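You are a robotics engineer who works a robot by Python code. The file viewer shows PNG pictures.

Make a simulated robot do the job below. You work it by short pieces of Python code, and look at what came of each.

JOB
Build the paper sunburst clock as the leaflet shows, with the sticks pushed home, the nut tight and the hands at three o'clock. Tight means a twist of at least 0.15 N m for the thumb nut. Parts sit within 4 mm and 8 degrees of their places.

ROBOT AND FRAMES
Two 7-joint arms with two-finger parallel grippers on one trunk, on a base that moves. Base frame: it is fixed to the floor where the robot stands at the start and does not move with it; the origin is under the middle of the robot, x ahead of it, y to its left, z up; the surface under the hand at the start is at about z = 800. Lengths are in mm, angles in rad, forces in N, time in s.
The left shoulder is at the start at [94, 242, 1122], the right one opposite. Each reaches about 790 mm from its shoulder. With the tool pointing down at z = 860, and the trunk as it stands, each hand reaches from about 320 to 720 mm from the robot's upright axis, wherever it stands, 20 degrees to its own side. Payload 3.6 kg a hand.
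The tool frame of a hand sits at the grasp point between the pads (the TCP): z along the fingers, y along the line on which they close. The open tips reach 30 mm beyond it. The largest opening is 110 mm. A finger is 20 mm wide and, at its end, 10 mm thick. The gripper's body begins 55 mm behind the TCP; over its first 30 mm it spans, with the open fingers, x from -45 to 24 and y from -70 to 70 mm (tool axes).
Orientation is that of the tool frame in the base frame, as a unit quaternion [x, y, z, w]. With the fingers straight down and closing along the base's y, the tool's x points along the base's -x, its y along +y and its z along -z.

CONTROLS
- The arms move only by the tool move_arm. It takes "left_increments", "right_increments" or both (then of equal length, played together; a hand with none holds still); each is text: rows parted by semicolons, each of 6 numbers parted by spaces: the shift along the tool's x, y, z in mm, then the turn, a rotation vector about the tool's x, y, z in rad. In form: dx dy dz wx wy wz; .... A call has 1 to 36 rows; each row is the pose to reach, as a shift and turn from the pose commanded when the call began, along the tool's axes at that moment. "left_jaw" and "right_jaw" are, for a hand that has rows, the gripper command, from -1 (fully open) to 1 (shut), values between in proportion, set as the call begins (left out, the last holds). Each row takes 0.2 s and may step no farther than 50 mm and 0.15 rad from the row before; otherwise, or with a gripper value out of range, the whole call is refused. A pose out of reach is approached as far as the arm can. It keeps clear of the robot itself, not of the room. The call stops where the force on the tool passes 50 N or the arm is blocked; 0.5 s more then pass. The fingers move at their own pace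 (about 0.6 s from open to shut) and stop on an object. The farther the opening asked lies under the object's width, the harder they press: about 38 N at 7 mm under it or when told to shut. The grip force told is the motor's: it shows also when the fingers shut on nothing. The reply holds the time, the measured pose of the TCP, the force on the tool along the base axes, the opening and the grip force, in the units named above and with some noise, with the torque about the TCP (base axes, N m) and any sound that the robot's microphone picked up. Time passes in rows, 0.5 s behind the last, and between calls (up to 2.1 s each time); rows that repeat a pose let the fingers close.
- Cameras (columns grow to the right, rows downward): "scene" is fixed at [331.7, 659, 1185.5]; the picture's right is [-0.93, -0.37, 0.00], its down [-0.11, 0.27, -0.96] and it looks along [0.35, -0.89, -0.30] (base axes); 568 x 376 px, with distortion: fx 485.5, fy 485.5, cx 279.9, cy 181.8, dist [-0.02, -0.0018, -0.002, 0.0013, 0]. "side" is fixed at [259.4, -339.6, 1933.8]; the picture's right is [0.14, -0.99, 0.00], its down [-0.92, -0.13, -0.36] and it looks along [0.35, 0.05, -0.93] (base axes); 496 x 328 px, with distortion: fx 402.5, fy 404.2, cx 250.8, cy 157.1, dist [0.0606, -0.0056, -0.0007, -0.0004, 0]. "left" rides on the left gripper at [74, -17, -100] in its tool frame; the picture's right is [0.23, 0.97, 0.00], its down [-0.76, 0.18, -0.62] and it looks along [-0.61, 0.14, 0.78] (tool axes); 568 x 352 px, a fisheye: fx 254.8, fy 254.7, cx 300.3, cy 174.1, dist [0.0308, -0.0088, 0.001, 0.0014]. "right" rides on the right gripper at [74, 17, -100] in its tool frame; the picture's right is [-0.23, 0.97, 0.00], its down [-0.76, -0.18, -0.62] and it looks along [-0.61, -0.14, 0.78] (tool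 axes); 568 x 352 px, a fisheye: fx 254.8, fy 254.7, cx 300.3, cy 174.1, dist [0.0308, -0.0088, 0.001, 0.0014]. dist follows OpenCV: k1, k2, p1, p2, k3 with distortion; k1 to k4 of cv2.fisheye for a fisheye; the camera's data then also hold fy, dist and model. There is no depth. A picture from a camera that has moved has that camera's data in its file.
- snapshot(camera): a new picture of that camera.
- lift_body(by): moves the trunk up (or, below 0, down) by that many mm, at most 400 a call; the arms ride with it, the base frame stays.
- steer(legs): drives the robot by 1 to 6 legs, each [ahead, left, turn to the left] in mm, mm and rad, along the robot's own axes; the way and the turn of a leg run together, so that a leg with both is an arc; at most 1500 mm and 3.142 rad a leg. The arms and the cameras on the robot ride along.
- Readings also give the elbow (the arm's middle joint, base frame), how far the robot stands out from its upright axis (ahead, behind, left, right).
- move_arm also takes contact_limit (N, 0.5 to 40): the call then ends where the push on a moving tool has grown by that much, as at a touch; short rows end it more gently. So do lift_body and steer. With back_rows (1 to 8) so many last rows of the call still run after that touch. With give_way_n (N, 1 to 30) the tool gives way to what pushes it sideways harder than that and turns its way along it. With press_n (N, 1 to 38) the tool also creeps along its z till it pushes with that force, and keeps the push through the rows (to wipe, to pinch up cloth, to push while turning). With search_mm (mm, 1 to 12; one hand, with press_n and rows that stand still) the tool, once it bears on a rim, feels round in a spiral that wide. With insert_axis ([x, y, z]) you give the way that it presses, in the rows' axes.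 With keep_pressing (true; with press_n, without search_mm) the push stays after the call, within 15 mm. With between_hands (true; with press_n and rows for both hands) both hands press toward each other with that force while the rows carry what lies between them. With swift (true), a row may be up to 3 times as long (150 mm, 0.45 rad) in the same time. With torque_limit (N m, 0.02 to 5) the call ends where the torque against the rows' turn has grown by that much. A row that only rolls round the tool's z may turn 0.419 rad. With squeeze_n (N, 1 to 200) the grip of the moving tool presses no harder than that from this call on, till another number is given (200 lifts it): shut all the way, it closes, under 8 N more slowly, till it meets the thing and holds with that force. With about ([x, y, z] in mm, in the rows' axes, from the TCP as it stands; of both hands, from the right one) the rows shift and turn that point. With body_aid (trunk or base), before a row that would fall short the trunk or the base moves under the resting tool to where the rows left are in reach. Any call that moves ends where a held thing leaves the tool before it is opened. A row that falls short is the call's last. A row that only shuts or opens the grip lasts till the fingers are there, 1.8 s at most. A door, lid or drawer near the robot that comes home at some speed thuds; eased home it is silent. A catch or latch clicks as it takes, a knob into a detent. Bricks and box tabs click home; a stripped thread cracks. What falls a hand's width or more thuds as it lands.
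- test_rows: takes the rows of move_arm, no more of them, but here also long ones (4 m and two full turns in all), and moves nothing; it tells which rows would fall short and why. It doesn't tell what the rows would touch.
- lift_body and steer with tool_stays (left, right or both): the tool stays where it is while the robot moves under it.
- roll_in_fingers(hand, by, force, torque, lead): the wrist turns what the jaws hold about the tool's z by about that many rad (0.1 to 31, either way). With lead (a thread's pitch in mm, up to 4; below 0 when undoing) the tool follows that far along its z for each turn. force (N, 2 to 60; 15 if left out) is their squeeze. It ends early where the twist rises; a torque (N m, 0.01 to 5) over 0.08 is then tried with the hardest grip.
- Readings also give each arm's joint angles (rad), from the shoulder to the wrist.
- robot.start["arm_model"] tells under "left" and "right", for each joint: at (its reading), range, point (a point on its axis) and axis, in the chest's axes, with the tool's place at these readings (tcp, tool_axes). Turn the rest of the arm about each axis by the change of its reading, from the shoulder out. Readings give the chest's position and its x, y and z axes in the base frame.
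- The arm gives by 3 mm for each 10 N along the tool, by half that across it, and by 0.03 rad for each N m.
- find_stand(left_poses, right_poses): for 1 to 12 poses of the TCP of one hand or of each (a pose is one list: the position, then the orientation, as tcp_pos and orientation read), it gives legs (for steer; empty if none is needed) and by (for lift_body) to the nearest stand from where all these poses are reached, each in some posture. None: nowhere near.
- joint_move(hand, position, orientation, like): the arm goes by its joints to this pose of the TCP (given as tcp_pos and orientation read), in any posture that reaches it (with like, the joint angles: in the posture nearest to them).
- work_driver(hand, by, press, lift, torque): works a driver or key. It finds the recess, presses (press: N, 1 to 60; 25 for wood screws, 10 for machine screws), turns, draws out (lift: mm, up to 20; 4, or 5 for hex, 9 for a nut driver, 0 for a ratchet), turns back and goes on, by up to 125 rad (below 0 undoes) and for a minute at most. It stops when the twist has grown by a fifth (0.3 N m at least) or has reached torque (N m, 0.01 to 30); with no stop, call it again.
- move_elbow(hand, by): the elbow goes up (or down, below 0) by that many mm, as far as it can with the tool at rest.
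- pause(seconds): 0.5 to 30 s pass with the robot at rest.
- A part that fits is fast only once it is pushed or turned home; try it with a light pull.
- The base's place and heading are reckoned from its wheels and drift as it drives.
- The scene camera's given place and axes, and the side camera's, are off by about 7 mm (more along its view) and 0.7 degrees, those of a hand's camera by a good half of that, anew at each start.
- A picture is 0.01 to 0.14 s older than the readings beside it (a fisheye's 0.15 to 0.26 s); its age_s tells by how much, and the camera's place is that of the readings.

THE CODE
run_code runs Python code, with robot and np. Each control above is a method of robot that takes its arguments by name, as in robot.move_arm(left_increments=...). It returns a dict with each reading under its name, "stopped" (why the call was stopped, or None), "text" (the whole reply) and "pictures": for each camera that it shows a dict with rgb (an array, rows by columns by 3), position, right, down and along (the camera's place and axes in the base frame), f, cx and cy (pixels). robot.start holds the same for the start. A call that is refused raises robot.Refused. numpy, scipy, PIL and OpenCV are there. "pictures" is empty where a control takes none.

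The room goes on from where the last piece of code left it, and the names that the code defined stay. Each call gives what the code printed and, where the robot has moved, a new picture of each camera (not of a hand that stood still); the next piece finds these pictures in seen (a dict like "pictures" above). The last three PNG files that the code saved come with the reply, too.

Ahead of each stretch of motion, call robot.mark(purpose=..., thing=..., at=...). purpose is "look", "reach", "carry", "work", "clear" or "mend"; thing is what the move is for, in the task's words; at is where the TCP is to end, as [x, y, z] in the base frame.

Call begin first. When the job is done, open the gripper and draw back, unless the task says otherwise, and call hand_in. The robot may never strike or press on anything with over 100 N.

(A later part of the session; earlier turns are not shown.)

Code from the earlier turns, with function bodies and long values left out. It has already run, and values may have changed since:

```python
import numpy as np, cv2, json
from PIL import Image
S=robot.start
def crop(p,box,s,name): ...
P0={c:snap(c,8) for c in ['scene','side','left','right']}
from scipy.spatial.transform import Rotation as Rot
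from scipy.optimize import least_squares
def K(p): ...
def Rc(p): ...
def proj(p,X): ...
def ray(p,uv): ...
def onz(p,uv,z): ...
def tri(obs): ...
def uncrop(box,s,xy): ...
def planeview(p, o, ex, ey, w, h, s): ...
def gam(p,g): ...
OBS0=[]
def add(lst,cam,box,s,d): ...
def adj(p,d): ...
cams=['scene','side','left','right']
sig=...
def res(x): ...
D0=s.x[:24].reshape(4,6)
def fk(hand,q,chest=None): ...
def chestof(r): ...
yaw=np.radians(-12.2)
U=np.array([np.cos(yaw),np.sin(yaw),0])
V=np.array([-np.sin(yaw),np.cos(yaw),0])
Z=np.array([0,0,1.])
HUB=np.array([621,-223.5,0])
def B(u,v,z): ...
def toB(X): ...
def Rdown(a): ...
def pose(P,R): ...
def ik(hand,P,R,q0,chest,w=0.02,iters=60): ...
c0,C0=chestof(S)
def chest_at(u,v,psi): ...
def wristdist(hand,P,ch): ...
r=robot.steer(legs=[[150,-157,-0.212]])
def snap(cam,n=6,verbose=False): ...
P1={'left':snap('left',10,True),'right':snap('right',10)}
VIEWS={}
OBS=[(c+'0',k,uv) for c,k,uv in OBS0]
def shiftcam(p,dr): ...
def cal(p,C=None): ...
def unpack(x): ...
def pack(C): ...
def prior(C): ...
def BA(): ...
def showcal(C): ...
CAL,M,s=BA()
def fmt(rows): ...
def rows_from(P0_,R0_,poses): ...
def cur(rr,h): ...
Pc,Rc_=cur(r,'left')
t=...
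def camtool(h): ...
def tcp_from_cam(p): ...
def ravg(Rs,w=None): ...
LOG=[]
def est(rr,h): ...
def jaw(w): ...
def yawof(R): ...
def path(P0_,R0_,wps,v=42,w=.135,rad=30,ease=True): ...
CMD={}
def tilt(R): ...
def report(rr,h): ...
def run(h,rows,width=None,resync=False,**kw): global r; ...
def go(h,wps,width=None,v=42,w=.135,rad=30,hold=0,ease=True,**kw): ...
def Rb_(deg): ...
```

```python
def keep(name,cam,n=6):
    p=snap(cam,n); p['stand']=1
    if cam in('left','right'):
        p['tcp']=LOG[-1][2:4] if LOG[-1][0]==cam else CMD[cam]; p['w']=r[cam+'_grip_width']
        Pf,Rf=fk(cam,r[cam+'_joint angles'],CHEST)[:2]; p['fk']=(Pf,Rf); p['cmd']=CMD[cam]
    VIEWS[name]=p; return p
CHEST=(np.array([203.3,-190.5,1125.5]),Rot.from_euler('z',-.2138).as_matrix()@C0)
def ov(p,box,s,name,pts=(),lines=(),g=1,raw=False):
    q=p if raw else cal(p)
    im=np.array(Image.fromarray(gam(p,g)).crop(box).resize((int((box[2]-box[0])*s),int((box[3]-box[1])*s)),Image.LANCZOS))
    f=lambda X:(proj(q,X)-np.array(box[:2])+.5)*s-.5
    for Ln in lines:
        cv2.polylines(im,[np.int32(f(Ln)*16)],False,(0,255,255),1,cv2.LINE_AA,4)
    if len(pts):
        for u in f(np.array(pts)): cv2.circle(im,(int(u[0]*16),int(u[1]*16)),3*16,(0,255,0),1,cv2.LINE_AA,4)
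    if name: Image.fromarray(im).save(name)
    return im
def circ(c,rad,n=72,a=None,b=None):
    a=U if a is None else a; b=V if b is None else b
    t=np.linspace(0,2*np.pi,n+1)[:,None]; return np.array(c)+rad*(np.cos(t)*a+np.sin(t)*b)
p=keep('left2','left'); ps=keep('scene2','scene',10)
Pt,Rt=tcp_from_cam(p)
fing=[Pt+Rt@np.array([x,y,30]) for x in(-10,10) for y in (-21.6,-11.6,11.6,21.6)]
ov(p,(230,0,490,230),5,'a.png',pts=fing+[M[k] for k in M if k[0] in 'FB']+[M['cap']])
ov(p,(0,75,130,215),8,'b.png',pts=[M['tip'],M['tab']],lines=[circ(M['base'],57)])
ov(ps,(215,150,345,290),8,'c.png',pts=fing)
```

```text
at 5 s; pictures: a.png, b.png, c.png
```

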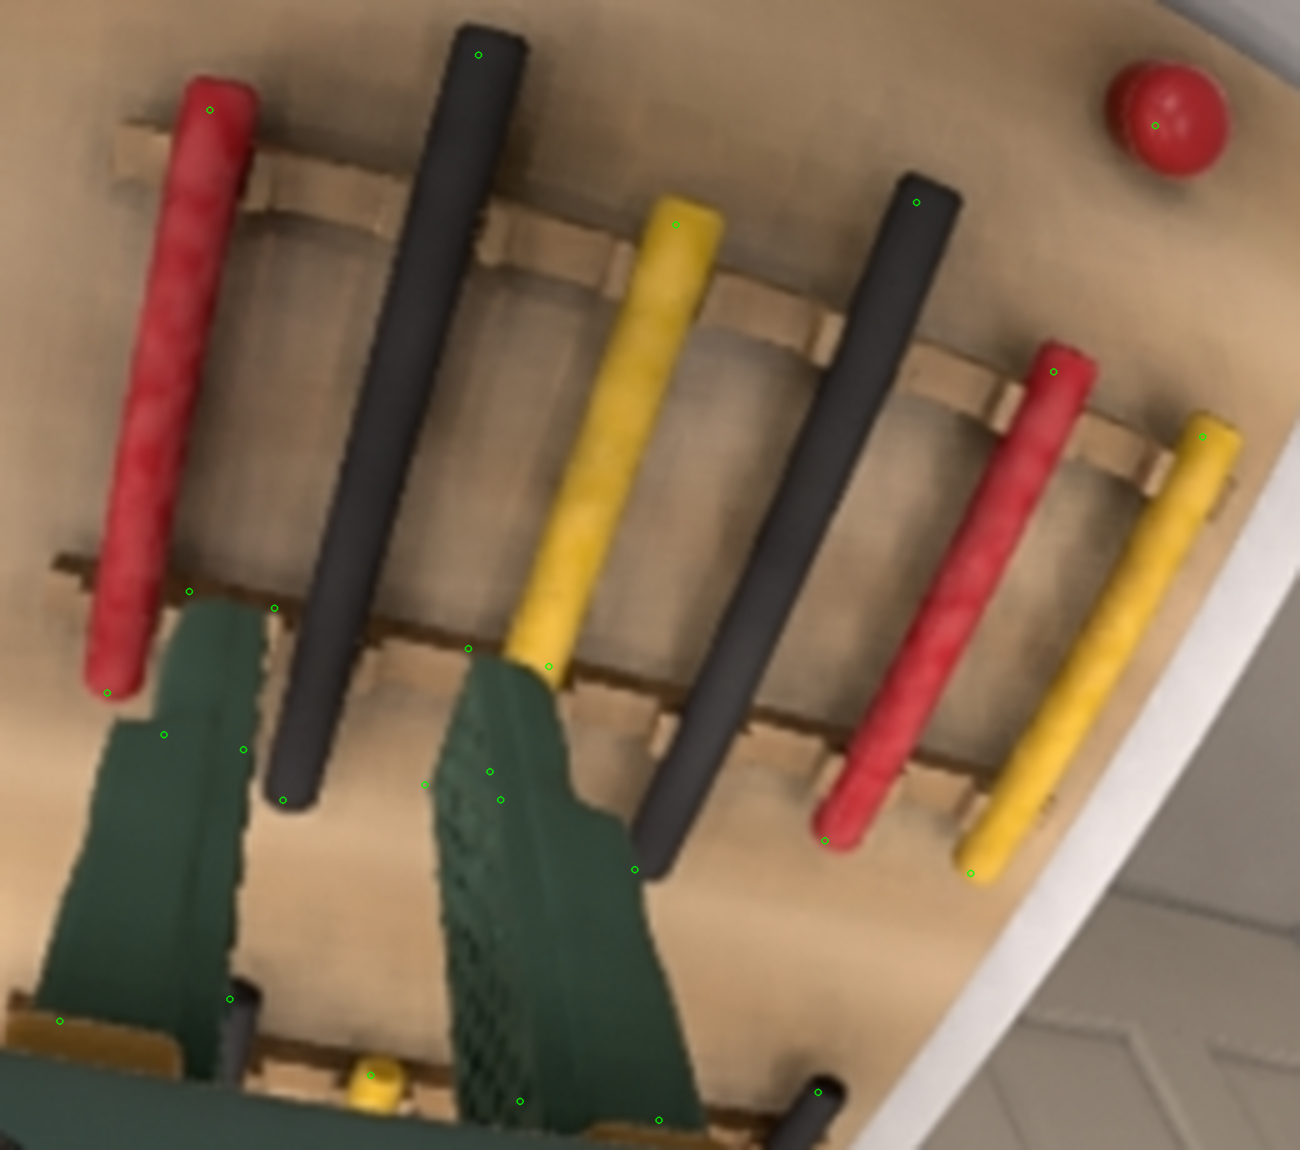

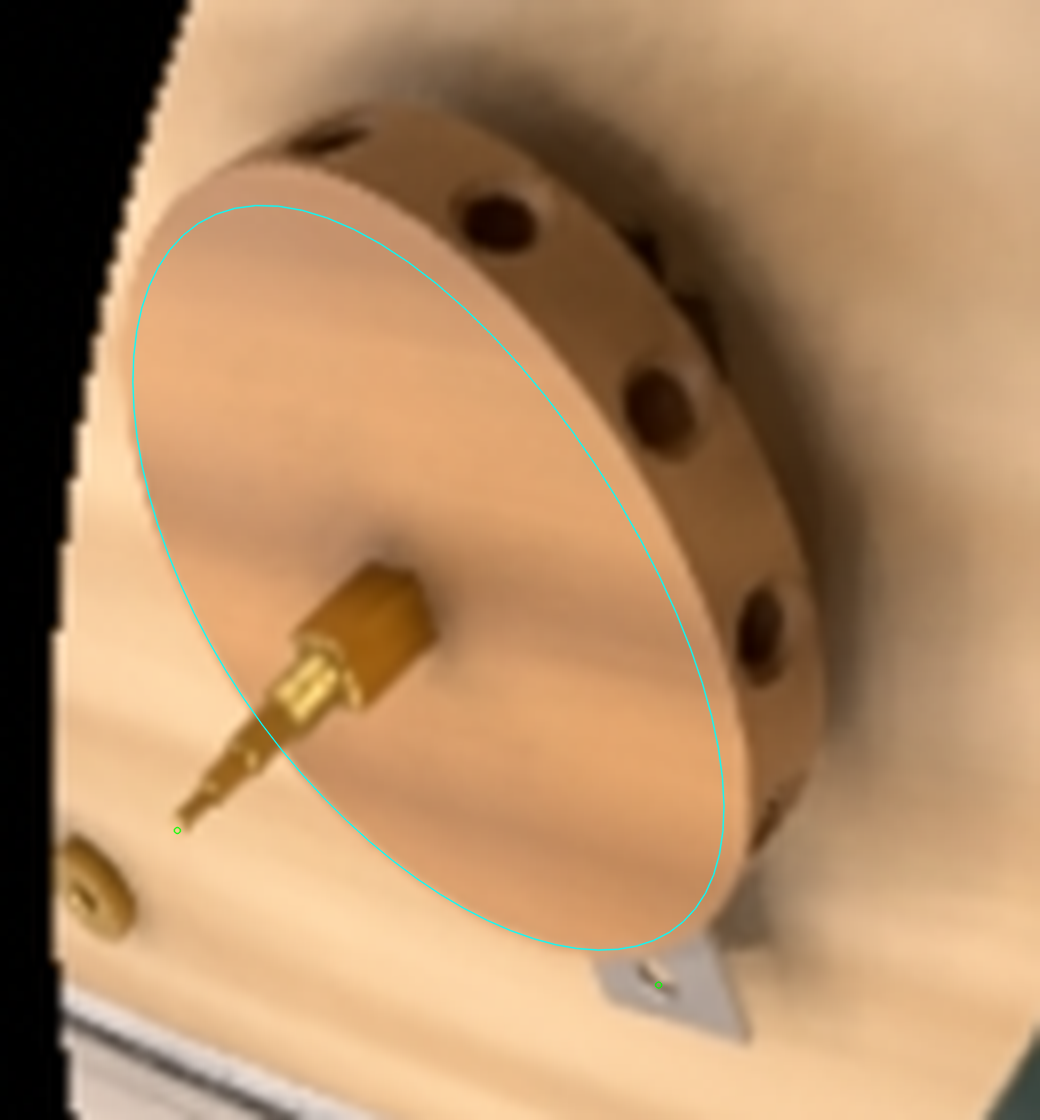

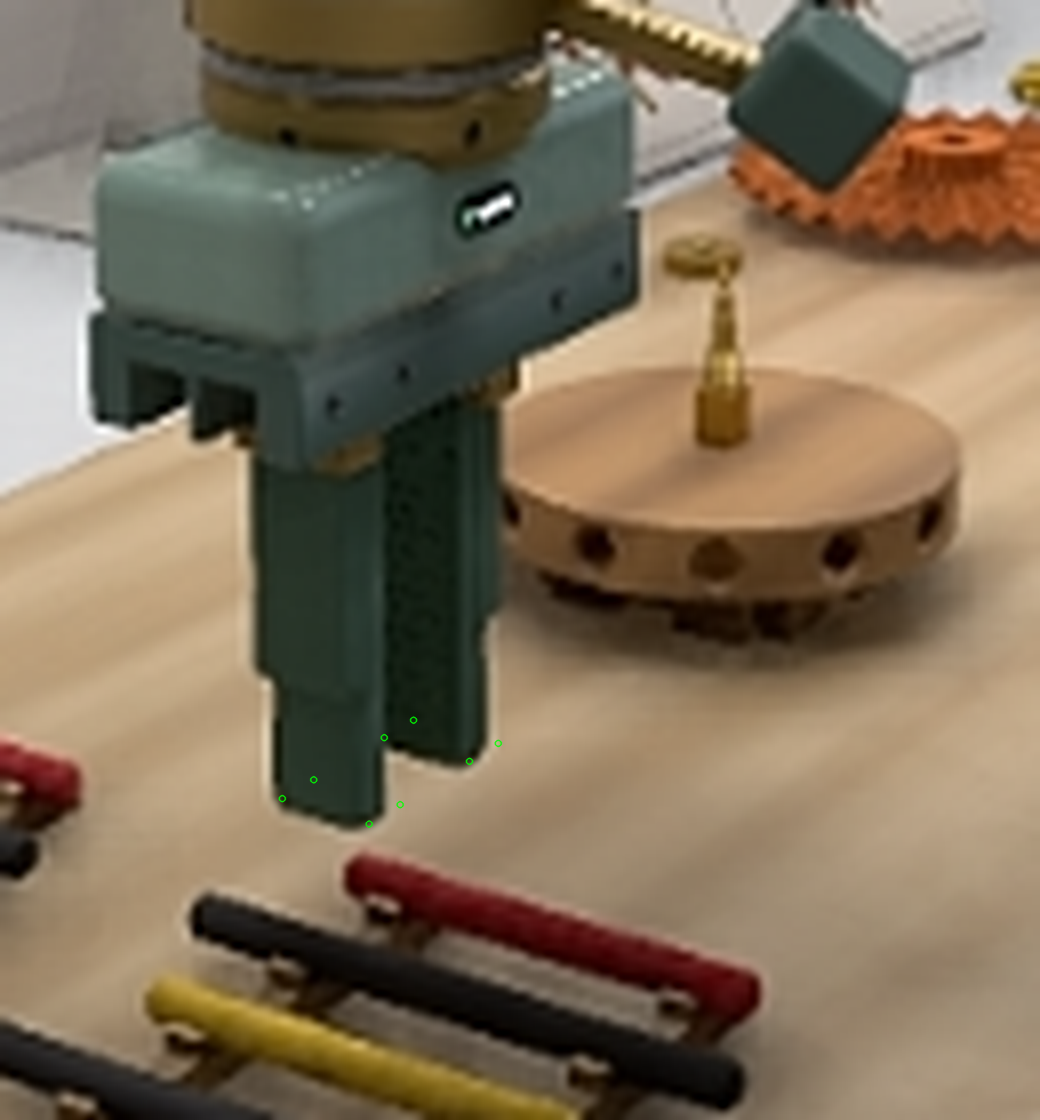

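```python
from scipy.ndimage import map_coordinates, gaussian_filter1d
def sample(img,uv):
    return np.stack([map_coordinates(img[:,:,c].astype(float),[uv[...,1],uv[...,0]],order=1,mode='nearest') for c in range(3)],-1)
def findedge(img,uv,n,rng=2.5):
    ts=np.arange(-rng-1,rng+1.01,.25); pts=uv[:,None,:]+ts[None,:,None]*n[:,None,:]
    tg=np.c_[-n[:,1],n[:,0]]
    prof=sum(sample(img,pts+k*tg[:,None,:]) for k in(-.7,0,.7))/3
    g=np.linalg.norm(gaussian_filter1d(prof,2,axis=1,order=1),axis=2)*4
    g2=g.copy(); g2[:,:4]=0; g2[:,-4:]=0
    i=g2.argmax(1); k=np.arange(len(i)); a,b,c=g[k,i-1],g[k,i],g[k,i+1]
    ok=(b>=a)&(b>=c); off=np.where(ok,.5*(a-c)/np.minimum(a-2*b+c,-1e-9),0)
    t=ts[i]+off*.25; e=uv+t[:,None]*n
    return e,np.where(ok,b,0),sample(img,e-1.5*n),sample(img,e+1.5*n)
def cls(c):
    r_,g_,b_=c[...,0],c[...,1],c[...,2]; o=np.full(r_.shape,'w',dtype='U1')
    o[(c.max(-1)<85)&(np.abs(r_-b_)<16)]='k'
    o[(r_>1.9*g_)&(r_>70)&(g_<1.5*b_+8)]='r'
    o[(g_>1.8*b_)&(g_>.66*r_)&(r_>90)]='y'
    o[(g_>r_+5)]='g'
    return o
COL=dict(F1='r',F2='k',F3='y',F4='k',F5='r',F6='y',B1='r',B2='k',B3='y',B4='y',B5='r',B6='k')
def cyl_pts(c,a,rad,Ln,cp,ns=9):
    """silhouette samples: points and outward directions"""
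    X=[];O=[]
    for t in np.linspace(-Ln/2+5,Ln/2-5,ns):
        q=c+a*t; d=cp-q; d=d-a*(d@a); D=np.linalg.norm(d); d/=D; e=np.cross(a,d)
        for sg in(-1,1): o=sg*e*np.sqrt(1-(rad/D)**2)+d*rad/D; X.append(q+rad*o); O.append(o)
    for sg in(-1,1):
        q=c+a*sg*Ln/2; d=cp-q; vis=np.clip(sg*(d@a)/5,-1,1); d=d-a*(d@a); d/=np.linalg.norm(d); e=np.cross(a,d)
        for ph in(-.4,0,.4):
            X.append(q+(rad-.5)*(-vis*d*np.cos(ph)+e*np.sin(ph))); O.append(sg*a-vis*d*.5)
    return np.array(X),np.array(O)
def Bv(x): return B(*x)
def stick_curve(k):
    def f(T,cp):
        u,v,an=T[k]; a=np.cos(an)*U+np.sin(an)*V
        return cyl_pts(B(u,v,T['sz'][0]),a,T['sr'][0],T['sL'][0 if COL[k]=='k' else 1],cp)
    return f
def hub_curve(T,cp):
    u,v,zt,R_,zb,an=T['hub']; t=np.linspace(0,2*np.pi,48,endpoint=False)[:,None]; o=np.cos(t)*U+np.sin(t)*V
    return B(u,v,zt)+R_*o,o
TH=dict(sz=np.array([819.8]),sr=np.array([5.]),sL=np.array([126.,96.]),hub=np.array([0,-2,845,60,825,0.]),hz=np.array([835.]),fing=np.array([10,30.,0]))
for k in COL: TH[k]=np.r_[toB((M[k+'f']+M[k+'n'])/2)[:2],0]
for c in cams: TH['D'+c]=CAL['D'][c].copy()
TH['dr']=CAL['dr'].copy()
for k in ['tip','tab','cap','cNL','cNR','cFR','cFL','dial','fan','hour','hourtip','minhub','mintip','nut','washer','peg1','peg2','hpeg']: TH['p'+k]=M[k].copy()
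PRI={'D'+c:(np.zeros(6),np.array(sig[c])) for c in cams}; PRI['dr']=(np.zeros(3),np.array([4,4,.006])); PRI['fing']=(np.array([10,30.,0]),np.array([1,.4,.5]))
def fused(p):
    """camera dict with its pose taken from all readings of the tool"""
    if 'tcp' not in p: return p
    P=(2*p['tcp'][0]+p['fk'][0])/3; R=ravg([p['tcp'][1],p['fk'][1]],[2,1]); t,Rk=camtool(p['cam'])
    q=dict(p); q['position']=P+R@t; q['right'],q['down'],q['along']=Rk@R.T; return q
def camT(T,v):
    p=VIEWS[v]; q=fused(p)
    if 'N'+v in T: q=adj(q,T['N'+v])
    q=adj(q,T['D'+p['cam']])
    if p['cam'] in('scene','side') or p['stand']==0: q=shiftcam(q,T['dr'])
    return q
def toolcam(T,h,p):
    t,Rk=camtool(h); q=dict(p); q['position']=t; q['right'],q['down'],q['along']=Rk; return adj(q,T['D'+h])
def addview(v):
    if VIEWS[v]['cam'] in('left','right'):
        TH['N'+v]=np.zeros(6); PRI['N'+v]=(np.zeros(6),np.array([.5]*3+[.0012]*3))
for v in VIEWS: addview(v)
def holeP(T,hr):
    u,v,zt,R_,zb,an=T['hub']; a=an-hr*np.pi/6
    return B(u+(R_-.8)*np.cos(a),v+(R_-.8)*np.sin(a),T['hz'][0])
PTS=[(v,(lambda T,k=k:T['p'+k]),uv,.45) for v,k,uv in OBS if 'p'+k in TH]
def addpts(v,box,s,d,sg=.4):
    for k,xy in d.items():
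        f=(lambda T,k=k:holeP(T,int(k[1:]))) if k[0]=='H' else (lambda T,k=k:T['p'+k])
        PTS.append((v,f,uncrop(box,s,xy),sg))
addpts('left2',(0,75),8,dict(tip=(184,823),tab=(656,981),H8=(501,221),H9=(664,412),H10=(765,636),nut=(86,897)))
addpts('scene0',(258,176),14,dict(H9=(650,614),H8=(872,600),H10=(441,588),H11=(291,527),H7=(1027,548)))
FING=[('left',110,(1,1),uncrop((360,75),8,(233,572))),('left',110,(-1,1),uncrop((360,75),8,(143,750))),('left',110,(1,-1),uncrop((85,5),5,(633,522))),('left',110,(-1,-1),uncrop((85,5),5,(628,657))),
('left',23.1,(1,1),uncrop((230,0),5,(472,657))),('left',23.1,(-1,1),uncrop((230,0),5,(432,785))),('left',23.1,(1,-1),uncrop((230,0),5,(268,611))),
('right',110,(1,1),uncrop((215,0),6,(1034,636))),('right',110,(-1,1),uncrop((215,0),6,(1040,800))),('right',110,(1,-1),uncrop((110,60),5,(513,406))),('right',110,(-1,-1),uncrop((110,60),5,(563,518)))]
CURVES=[]  # view, func, inside colour class
for v in ['scene0','side0','left0','left1','left2']:
    for k in COL: CURVES.append((v,stick_curve(k),COL[k]))
for v in ['scene0','side0','right0','right1','left1','left2']: CURVES.append((v,hub_curve,'w'))
def measure(T,curves,rng=2.5,thr=7):
    E=[]
    for v,f,col in curves:
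        q=camT(T,v); X,O=f(T,q['position']); uv=proj(q,X)
        n=proj(q,X+O*.3)-uv
        if getattr(f,'ring',f is hub_curve):
            tg=proj(q,X+np.cross(Z,O)*.3)-uv; m=np.c_[-tg[:,1],tg[:,0]]; n=m*np.sign((m*n).sum(1))[:,None]
        elif getattr(f,'cyl',True):
            ns=len(X)-6; tg=np.zeros_like(uv); ax=X[2]-X[0]; ax/=np.linalg.norm(ax)
            tg[:ns]=proj(q,X[:ns]+ax*.3)-uv[:ns]
            for j in(ns,ns+3): tg[j:j+3]=uv[j+2]-uv[j]
            m=np.c_[-tg[:,1],tg[:,0]]; n=m*np.sign((m*n).sum(1))[:,None]
        n/=np.linalg.norm(n,axis=1)[:,None]+1e-12
        H_,W_=q['rgb'].shape[:2]; e,g,ci,co=findedge(q['rgb'],uv,n,rng)
        ok=(g>thr)&(uv[:,0]>4)&(uv[:,1]>4)&(uv[:,0]<W_-4)&(uv[:,1]<H_-4)&(cls(co)!='g')&(co.max(1)>25)
        if col: ok&=(cls(ci)==col)&((cls(co)!=col)|(col=='w'))
        if ok.sum(): E.append((v,f,np.where(ok)[0],e[ok],n[ok]))
    return E
def solve(T,free,E,pts,fing=True,se=.45):
    keys=[k for k in free if k in T]; sz=np.cumsum([0]+[len(T[k]) for k in keys])
    def un(x): t=dict(T); t.update({k:x[sz[i]:sz[i+1]] for i,k in enumerate(keys)}); return t
    class Tr(dict):
        def __getitem__(s,k): s.used.add(k); return dict.__getitem__(s,k)
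    blocks=[]
    for v,f,i,e,n in E: blocks.append(lambda t,v=v,f=f,i=i,e=e,n=n:(lambda q:((proj(q,f(t,q['position'])[0][i])-e)*n).sum(1)/se)(camT(t,v)))
    for v,f,uv,sg in pts: blocks.append(lambda t,v=v,f=f,uv=uv,sg=sg:(proj(camT(t,v),f(t))[0]-uv)/sg)
    if fing:
        for h,w_,(sx,sy),uv in FING: blocks.append(lambda t,h=h,w_=w_,sx=sx,sy=sy,uv=uv:(proj(toolcam(t,h,P0[h]),[sx*t['fing'][0],sy*(w_/2+t['fing'][2]),t['fing'][1]])[0]-uv)/.4)
    nrob=len(blocks)
    for k in keys:
        if k in PRI: blocks.append(lambda t,k=k:(t[k]-PRI[k][0])/PRI[k][1])
    x=np.concatenate([T[k] for k in keys]).astype(float); deps=[]
    for b in blocks: t=Tr(un(x)); t.used=set(); b(t); deps.append([j for j,k in enumerate(keys) if k in t.used])
    for it in range(4):
        Hs=np.eye(len(x))*1e-6; gr=np.zeros(len(x)); rs=[]
        for bi,(b,dp) in enumerate(zip(blocks,deps)):
            r0=b(un(x)); rs.append(r0); idx=[m for j in dp for m in range(sz[j],sz[j+1])]
            if not idx: continue
            J=np.zeros((len(r0),len(idx)))
            for a,m in enumerate(idx):
                y=x.copy(); y[m]+=1e-5; J[:,a]=(b(un(y))-r0)/1e-5
            w_=1/(1+(r0/1.5)**2) if (bi<nrob and it>0) else (1/np.sqrt(1+(r0/1.5)**2) if bi<nrob else np.ones(len(r0)))
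            Hs[np.ix_(idx,idx)]+=J.T@(J*w_[:,None]); gr[idx]+=J.T@(w_*r0)
        x=x-np.linalg.solve(Hs,gr)
    sd=np.sqrt(np.diag(np.linalg.inv(Hs)))
    return un(x),{k:sd[sz[i]:sz[i+1]] for i,k in enumerate(keys)},rs[:nrob]
import time; t0=time.time()
for rng in(3.5,2):
    E=measure(TH,CURVES,rng); TH,SD,rs=solve(TH,list(TH),E,PTS)
print(time.time()-t0,np.median(np.abs(np.concatenate(rs))),len(np.concatenate(rs)))
def show(keys):
    for k in keys:
        x=TH[k].copy(); s_=SD.get(k,x*0).copy()
        if k[0] in 'DN': x[3:]*=1000; s_[3:]*=1000
        if k in COL or k=='dr': x[2]*=1000; s_[2]*=1000
        if k=='hub': x[5]*=1000; s_[5]*=1000
        if k[0]=='p': x=toB(x)
        print(k,x,'+-',s_)
show(TH)
```

```text
37.82567024230957 0.3464914613091896 1342
sz [822.03] +- [0.92]
sr [4.8] +- [0.03]
sL [123.9   94.35] +- [0.36 0.22]
hub [ -2.59  -1.46 844.83  60.2  825.   511.66] +- [   0.63    0.41    0.89    0.1  1000.      4.39]
hz [836.64] +- [0.92]
fing [ 9.39 30.1   0.75] +- [0.1  0.39 0.18]
F1 [-87.17 209.14  -6.09] +- [0.59 0.47 3.18]
F2 [-87.26 241.28  -5.78] +- [0.62 0.5  2.64]
F3 [-86.46 273.2   -6.05] +- [0.65 0.54 4.08]
F4 [-86.91 305.34  -5.25] +- [0.65 0.58 2.9 ]
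F5 [-86.62 337.49  -7.32] +- [0.66 0.62 3.79]
F6 [-86.48 369.39  -5.88] +- [0.69 0.68 4.8 ]
B1 [ 82.86 208.47  -9.64] +- [0.82 0.61 7.34]
B2 [ 83.6  240.45  -2.19] +- [0.83 0.63 5.31]
B3 [ 82.56 272.66  -2.54] +- [0.85 0.67 8.1 ]
B4 [ 83.56 304.63 -15.34] +- [0.88 0.72 8.54]
B5 [ 83.63 336.66  -7.55] +- [0.9  0.75 8.31]
B6 [ 84.01 368.57  -5.59] +- [0.92 0.78 4.83]
Dscene [ 0.95  2.25  8.36  3.07 -6.67  2.19] +- [1.54 1.23 1.61 1.06 1.6  0.96]
Dside [ 0.01 -0.78 -0.51 -4.12 -5.43 -0.88] +- [2.63 2.67 1.61 2.35 2.21 1.59]
Dleft [ 0.21 -0.4  -5.03 -1.28  1.48  1.78] +- [0.21 0.35 0.71 1.41 1.18 1.16]
Dright [ 0.71  1.98 -6.65  2.52 -3.4   7.73] +- [0.34 0.45 0.7  2.1  1.72 1.27]
dr [-1.37 -0.45 -2.35] +- [0.71 0.7  1.35]
ptip [ -2.45  -1.39 889.79] +- [0.72 0.65 0.97]
ptab [ 82.46  -1.93 826.92] +- [0.95 0.85 1.14]
pcap [-174.12  341.59  815.74] +- [0.8  0.79 1.11]
pcNL [-191.06  397.6   806.91] +- [0.85 0.87 1.14]
pcNR [-193.95 -422.24  808.04] +- [0.93 1.14 1.6 ]
pcFR [ 183.77 -424.82  810.28] +- [3.28 2.22 4.76]
pcFL [188.62 396.08 807.55] +- [1.61 1.32 1.4 ]
pdial [ -43.78 -269.    834.32] +- [0.85 0.77 1.28]
pfan [ 102.79 -334.36  831.41] +- [1.21 1.06 1.44]
phour [ -76.09 -185.02  813.31] +- [0.77 0.66 1.25]
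phourtip [ -42.69 -191.19  813.39] +- [0.83 0.69 1.25]
pminhub [-164.27 -318.73  820.79] +- [0.76 0.82 1.32]
pmintip [-116.32 -319.04  821.49] +- [0.8  0.82 1.33]
pnut [ 134.94 -224.27  814.9 ] +- [1.09 0.9  1.2 ]
pwasher [  -3.25 -224.62  812.1 ] +- [1.05 1.09 1.57]
ppeg1 [ -85.29 -378.66  818.8 ] +- [0.89 1.01 1.46]
ppeg2 [ -20.6  -378.81  819.77] +- [0.98 1.07 1.5 ]
phpeg [-164.2  -238.03  819.61] +- [0.81 1.19 1.6 ]
Nleft0 [-0.25  0.27 -0.44  0.72  1.58  0.37] +- [0.45 0.45 0.44 1.   0.96 0.96]
Nright0 [ 0.27 -0.16  0.06 -0.38 -0.68  0.43] +- [0.46 0.45 0.44 1.07 1.07 1.05]
Nleft1 [ 0.49 -0.09 -0.46 -0.2  -0.84  0.72] +- [0.42 0.4  0.37 0.97 0.9  0.83]
Nright1 [-0.    0.09  0.15  0.47  0.18 -0.08] +- [0.45 0.44 0.45 1.08 1.06 1.01]
Nleft2 [-0.41 -0.18  0.6  -0.64 -0.53 -0.91] +- [0.44 0.41 0.42 1.03 0.93 0.83]
at 5 s; pictures: none, as the robot has not moved
```

```python
PTS=[x for x in PTS if not (x[1].__defaults__[0].startswith('H'))]
addpts('left2',(0,75),8,dict(H7=(501,221),H8=(664,412),H9=(765,636)))
addpts('scene0',(258,176),14,dict(H8=(650,614),H7=(872,600),H9=(441,588),H10=(291,527),H6=(1027,548)))
TH['hub'][5]-=np.pi/6
def blend(h,k=.5):
    _,rr,P,R,c=LOG[-1]; Pf,Rf=fk(h,rr[h+'_joint angles'],CHEST)[:2]
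    Pm=(2*P+Pf)/3; Rm=ravg([R,Rf],[2,1])
    CMD[h]=(CMD[h][0]+k*(Pm-CMD[h][0]),ravg([CMD[h][1],Rm],[1-k*.6,k*.6]))
blend('left',.6)
tgt=B(-72,241.2,846)
robot.mark(purpose='reach',thing='black stick',at=list(tgt))
go('left',[(tgt,Rb_(-.3))],v=25)
run('left',[np.zeros(6)],width=0)
```

```text
[6.8s] stop=None B=[-72.23 241.74 845.15] yaw=-0.00 tilt=[0.42 1.05] est-cmd=[-0.11  0.58 -0.85] fk-est=[ 0.29 -0.31 -0.58] F=[-0.4, 0.0, -0.5] T=[-0.02, 0.02, -0.01] w=23.2 g=0.1 q=[1.857, 1.143, -1.97, 2.138, 1.861, -1.518, 1.456] {"left joints allow a turn about the tool's z of": [4.538, -1.571]}
[7.3s] stop=None B=[-71.89 240.97 844.88] yaw=-0.51 tilt=[-0.52  3.01] est-cmd=[ 0.06 -0.25 -1.12] fk-est=[0.18 0.62 0.34] F=[-0.1, 0.4, -0.4] T=[0.04, 0.0, 0.02] w=8.7 g=38.2 q=[1.859, 1.143, -1.97, 2.138, 1.864, -1.52, 1.445] {'left_mean force': [0.14, 0.41, -0.18], 'right_mean force': [0.01, 0.13, 0.19], "left joints allow a turn about the tool's z of": [4.538, -1.571]}
at 7 s; pictures: scene, left, side
```

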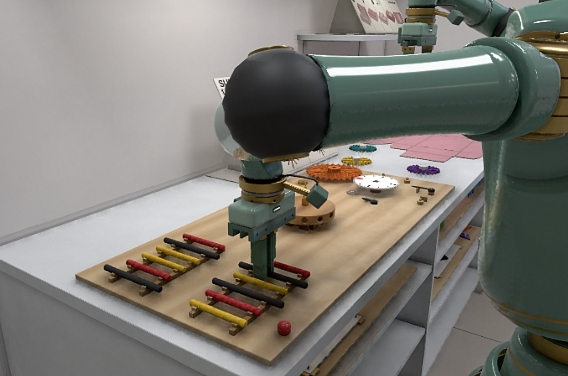

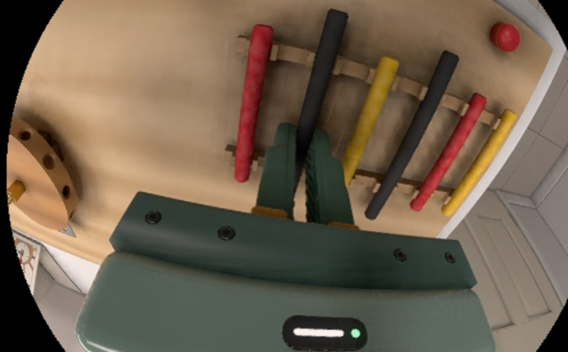

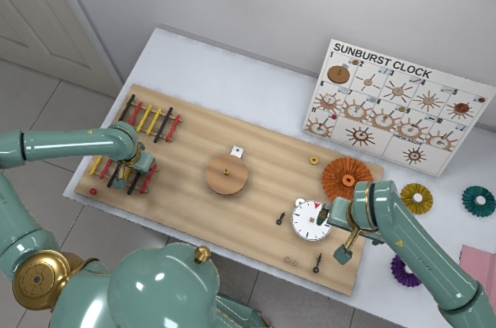

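```python
keep('left3','left'); addview('left3')
blend('left',.4)
GR=toB(CMD['left'][0]); print(GR)
robot.mark(purpose='carry',thing='black stick',at=list(B(-120,-.5,860)))
go('left',[(B(-72,241,890),Rb_(-.3)),(B(-120,45,890),Rb_(-.5))],rad=22)
p=keep('left4','left'); addview('left4')
ov(p,(150,20,400,230),5,'a.png',pts=[holeP(TH,i) for i in range(4,10)]+[TH['ptip']],lines=[hub_curve(TH,0)[0]],raw=False)
```

```text
[-71.93 241.1  845.61]
[9.3s] stop=None B=[-118.69   46.93  890.37] yaw=-0.43 tilt=[0.41 1.41] est-cmd=[1.69 1.61 0.37] fk-est=[-0.37 -0.32 -0.6 ] F=[-0.3, 0.3, 0.6] T=[0.02, -0.02, -0.02] w=8.7 g=38.2 q=[1.955, 0.545, -1.906, 2.244, 1.988, -1.532, 2.122] {"left joints allow a turn about the tool's z of": [5.76, -1.396]}
at 9 s; pictures: scene, left, side, a.png
```

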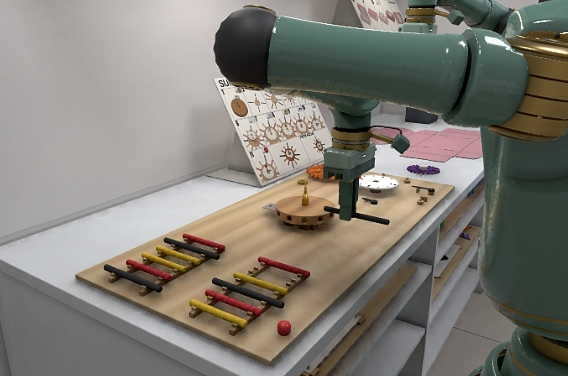

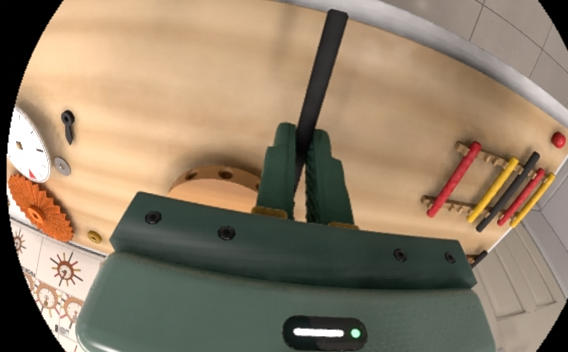

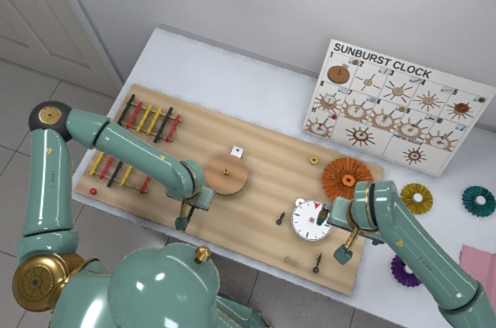

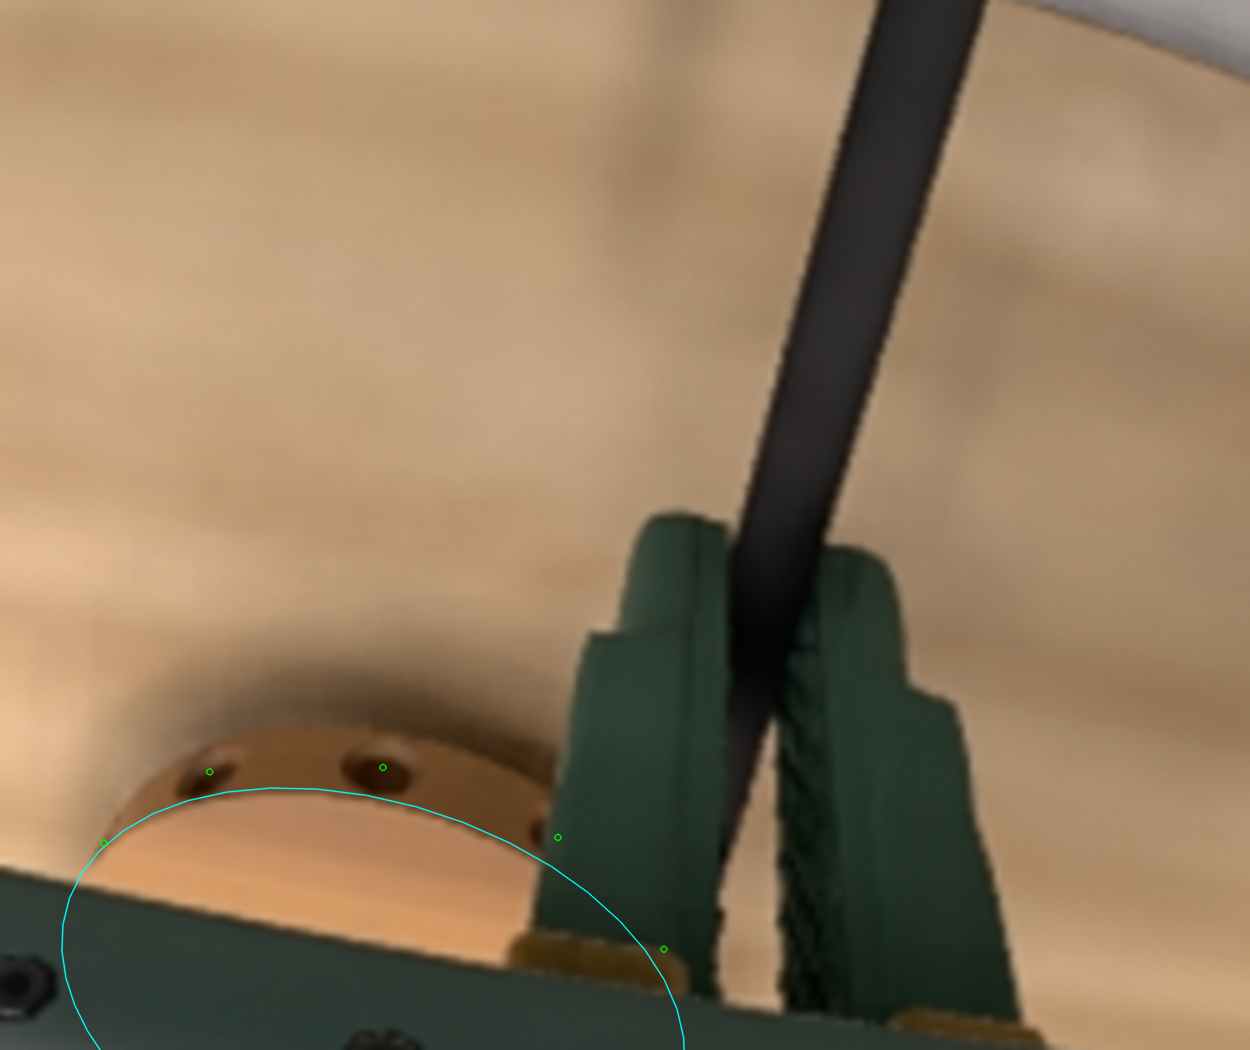

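```python
def ov(v,box,s,name,pts=(),lines=(),g=1):
    q=camT(TH,v)
    im=np.array(Image.fromarray(gam(q,g)).crop(box).resize((int((box[2]-box[0])*s),int((box[3]-box[1])*s)),Image.LANCZOS))
    f=lambda X:(proj(q,X)-np.array(box[:2])+.5)*s-.5
    for Ln in lines: cv2.polylines(im,[np.int32(f(Ln)*16)],False,(0,255,255),1,cv2.LINE_AA,4)
    if len(pts):
        for u in f(np.array(pts)): cv2.circle(im,(int(u[0]*16),int(u[1]*16)),3*16,(0,255,0),1,cv2.LINE_AA,4)
    if name: Image.fromarray(im).save(name)
    return im
def holering(T,hr,rad=6.5):
    u,v,zt,R_,zb,an=T['hub']; t=np.linspace(0,2*np.pi,25); a=an-hr*np.pi/6+np.arcsin(rad*np.cos(t)/R_)
    return np.array([B(u+R_*np.cos(x),v+R_*np.sin(x),T['hz'][0]+rad*np.sin(y)) for x,y in zip(a,t)])
def hublines(T,hrs=()):
    u,v,zt,R_,zb,an=T['hub']
    return [circ(B(u,v,zt),R_),circ(B(u,v,zb),R_)]+[holering(T,i) for i in hrs]
for v in ['left3','left4']:
    for k in COL:
        if not(k=='F2'): CURVES.append((v,stick_curve(k),COL[k]))
    CURVES.append((v,hub_curve,'w'))
addpts('left4',(150,20),5,dict(H6=(379,768),H5=(209,774)),sg=.6)
for rng in(2.,):
    E=measure(TH,CURVES,rng); TH,SD,rs=solve(TH,list(TH),E,PTS)
show(['sz','sr','sL','hub','hz','fing','F1','F4','B2','B6','Dleft','Nleft2','Nleft3','Nleft4'])
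TH['hub'][4]=TH['hub'][2]-18
a=ov('left4',(160,155,270,210),11,None,lines=hublines(TH,[5,6,7]),g=.7); b=ov('left4',(160,155,270,210),11,None,g=.7)
Image.fromarray(np.vstack([a,b])).save('a.png')
a=ov('left3',(0,110,90,240),8,None,lines=hublines(TH,[7,8,9]),g=.7); b=ov('left3',(0,110,90,240),8,None,g=.7)
Image.fromarray(np.hstack([a,b])).save('b.png')
keep('scene4','scene',10)
ov('scene4',(260,170,400,240),10,'c.png',lines=hublines(TH,[7,8,9]))
```

```text
sz [822.57] +- [0.8]
sr [4.83] +- [0.02]
sL [123.81  94.3 ] +- [0.31 0.18]
hub [ -2.9   -1.62 845.47  60.13 825.    -9.08] +- [   0.53    0.32    0.79    0.09 1000.      4.03]
hz [837.2] +- [0.82]
fing [ 9.39 30.1   0.76] +- [0.1  0.39 0.18]
F1 [-87.48 208.78  -5.03] +- [0.48 0.33 2.26]
F4 [-87.28 304.88  -5.28] +- [0.53 0.42 2.27]
B2 [ 83.19 240.07  -1.96] +- [0.7  0.51 5.31]
B6 [ 83.69 368.05  -5.23] +- [0.76 0.62 4.72]
Dleft [ 0.12 -0.44 -5.03 -1.09  0.99  1.37] +- [0.19 0.33 0.71 1.16 1.03 1.07]
Nleft2 [-0.59 -0.17  0.05 -0.82  0.02 -0.13] +- [0.32 0.31 0.3  0.98 0.78 0.67]
Nleft3 [-0.02 -0.06  0.44 -0.28 -0.5  -0.09] +- [0.32 0.31 0.31 1.02 0.83 0.69]
Nleft4 [ 0.27 -0.03  0.36  0.56 -0.39 -1.79] +- [0.34 0.32 0.33 1.   0.91 0.72]
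at 9 s; pictures: a.png, b.png, c.png
```

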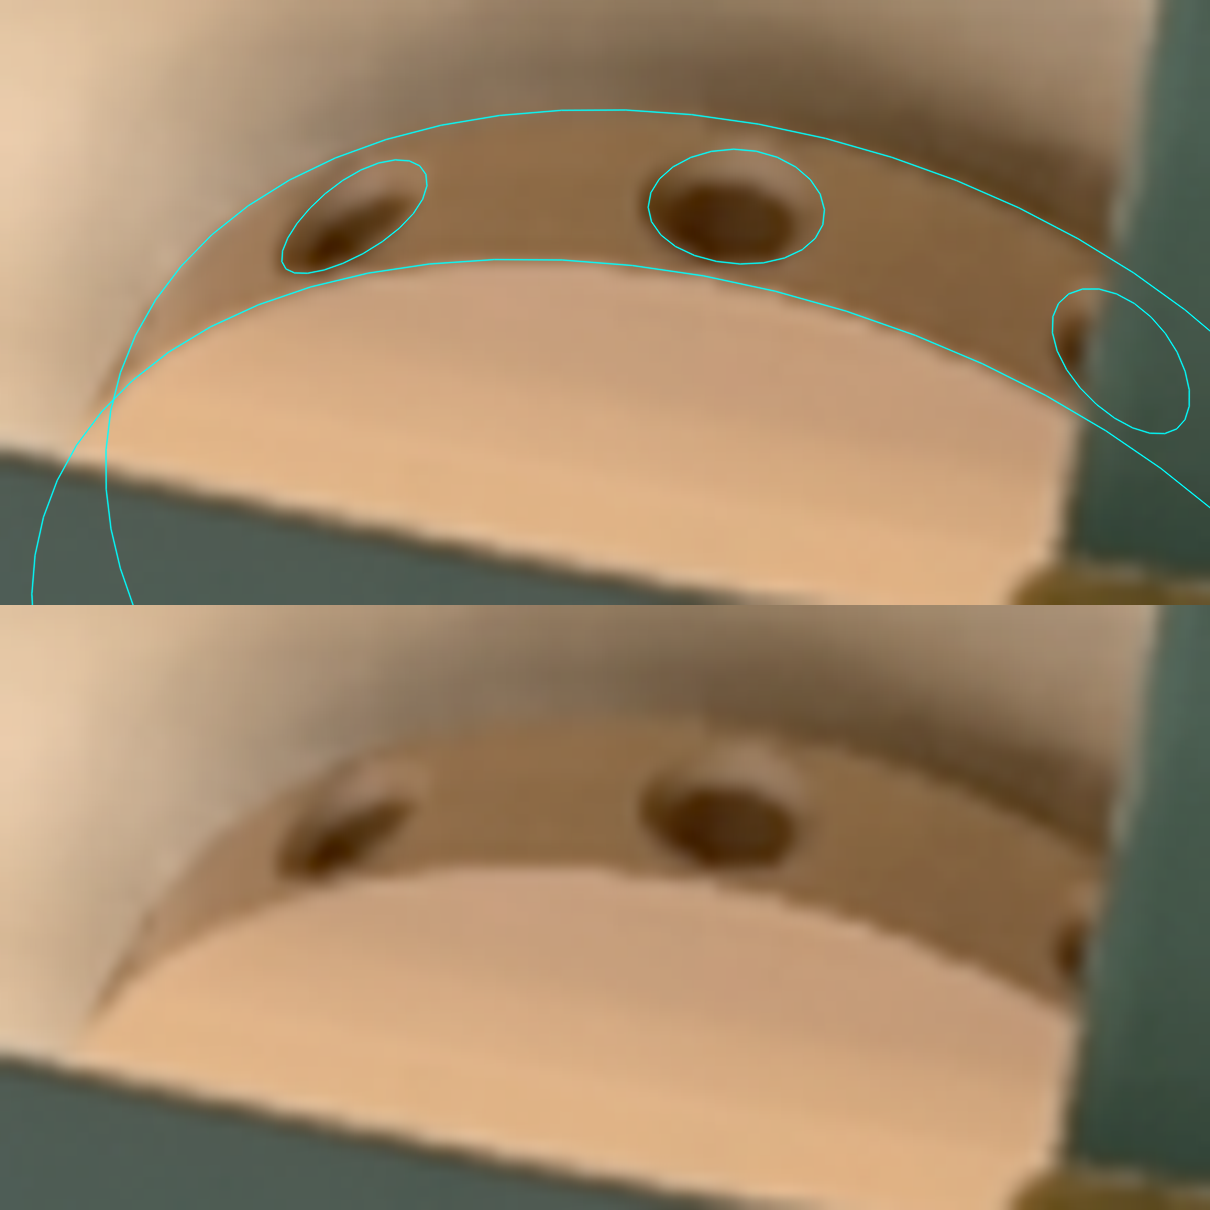

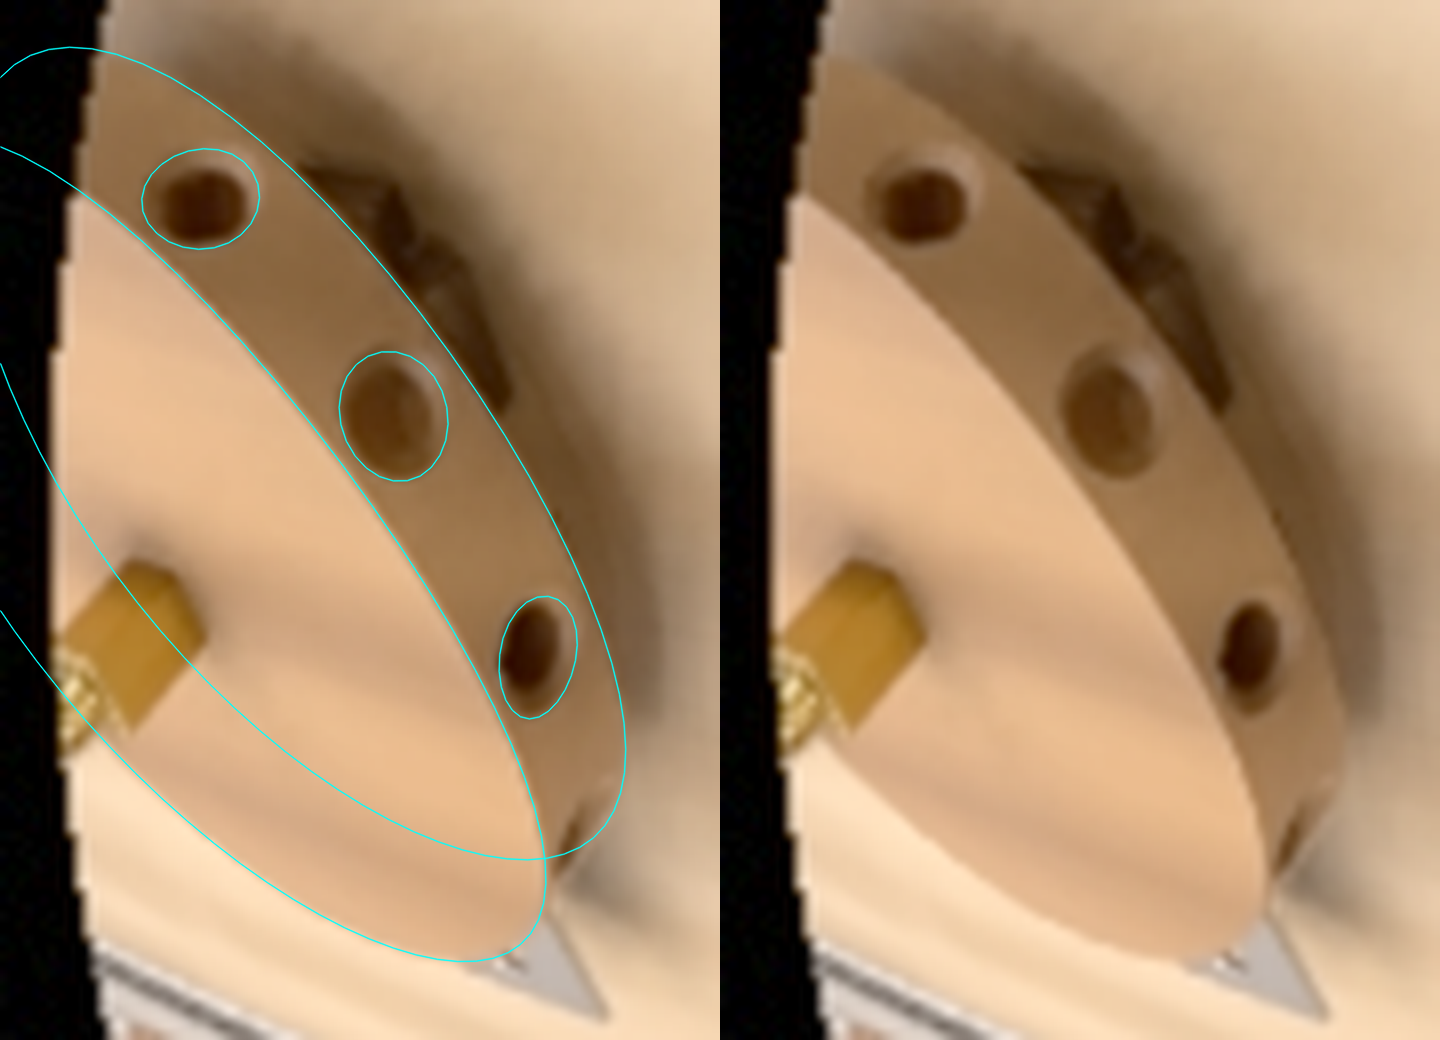

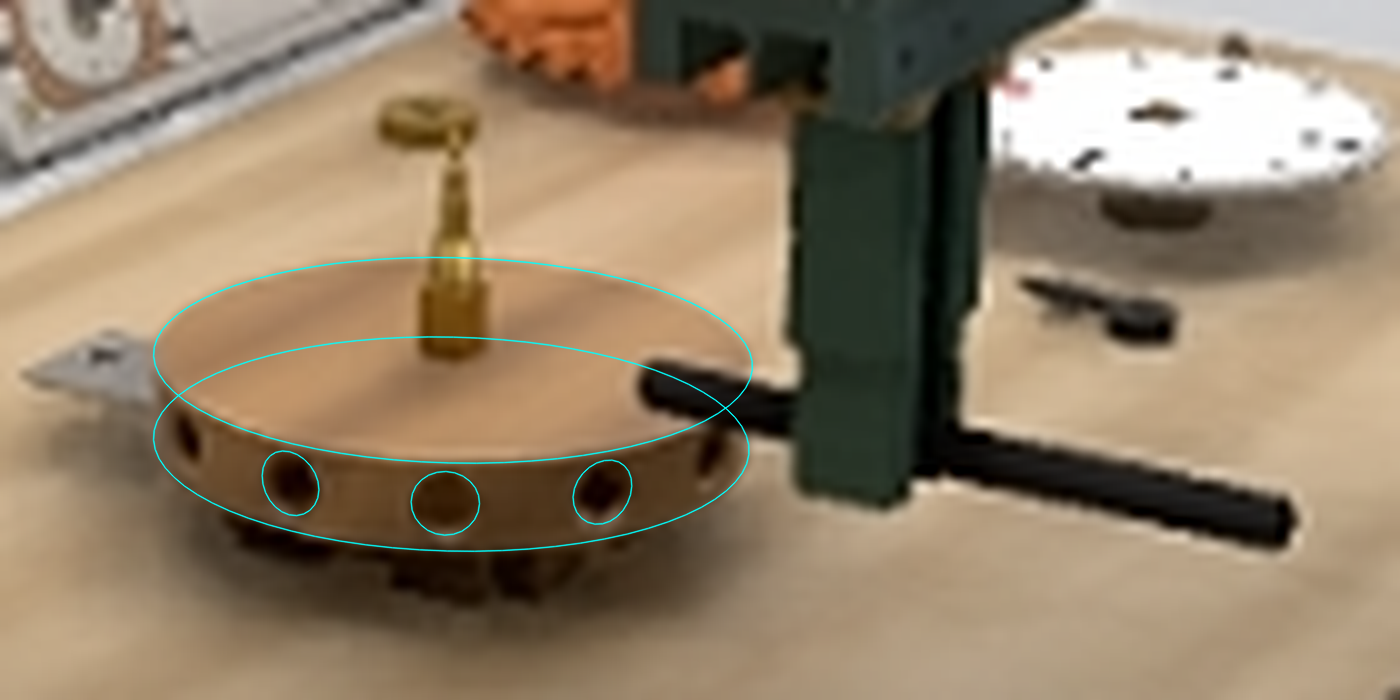

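```python
blend('left',.6)
def holeframe(hr):
    u,v,zt,R_,zb,an=TH['hub']; a=an-hr*np.pi/6
    return B(u,v,TH['hz'][0]-.1),np.cos(a)*U+np.sin(a)*V,np.degrees(a)
def wrap(d): return (d+180)%360-180
c,e,a=holeframe(6); free=46.8; dz=22.5
pre=c+e*(60+7+free)+Z*dz
print(toB(pre),wrap(a-180))
go('left',[(pre+Z*14-e*0+V*8,Rb_(wrap(a-180))),(pre,Rb_(wrap(a-180)))],v=25,rad=15)
keep('left5','left'); addview('left5'); keep('scene5','scene',10)
ov('scene5',(290,170,410,250),10,'c.png',lines=hublines(TH,[6,7,8,9])+[np.array([c+e*50,c+e*200])])
```

```text
[-116.7    -0.59  859.6 ] -0.5204057716866828
[10.5s] stop=None B=[-118.35   -0.75  858.99] yaw=-0.50 tilt=[-0.58  2.88] est-cmd=[-1.65  0.19 -0.61] fk-est=[-0.38  0.05 -0.41] F=[0.1, -0.1, -0.4] T=[0.02, -0.02, 0.02] w=8.7 g=37.7 q=[1.874, 0.368, -1.92, 2.128, 1.913, -1.494, 2.183] {"left joints allow a turn about the tool's z of": [5.76, -0.873]}
at 11 s; pictures: scene, left, side, c.png
```

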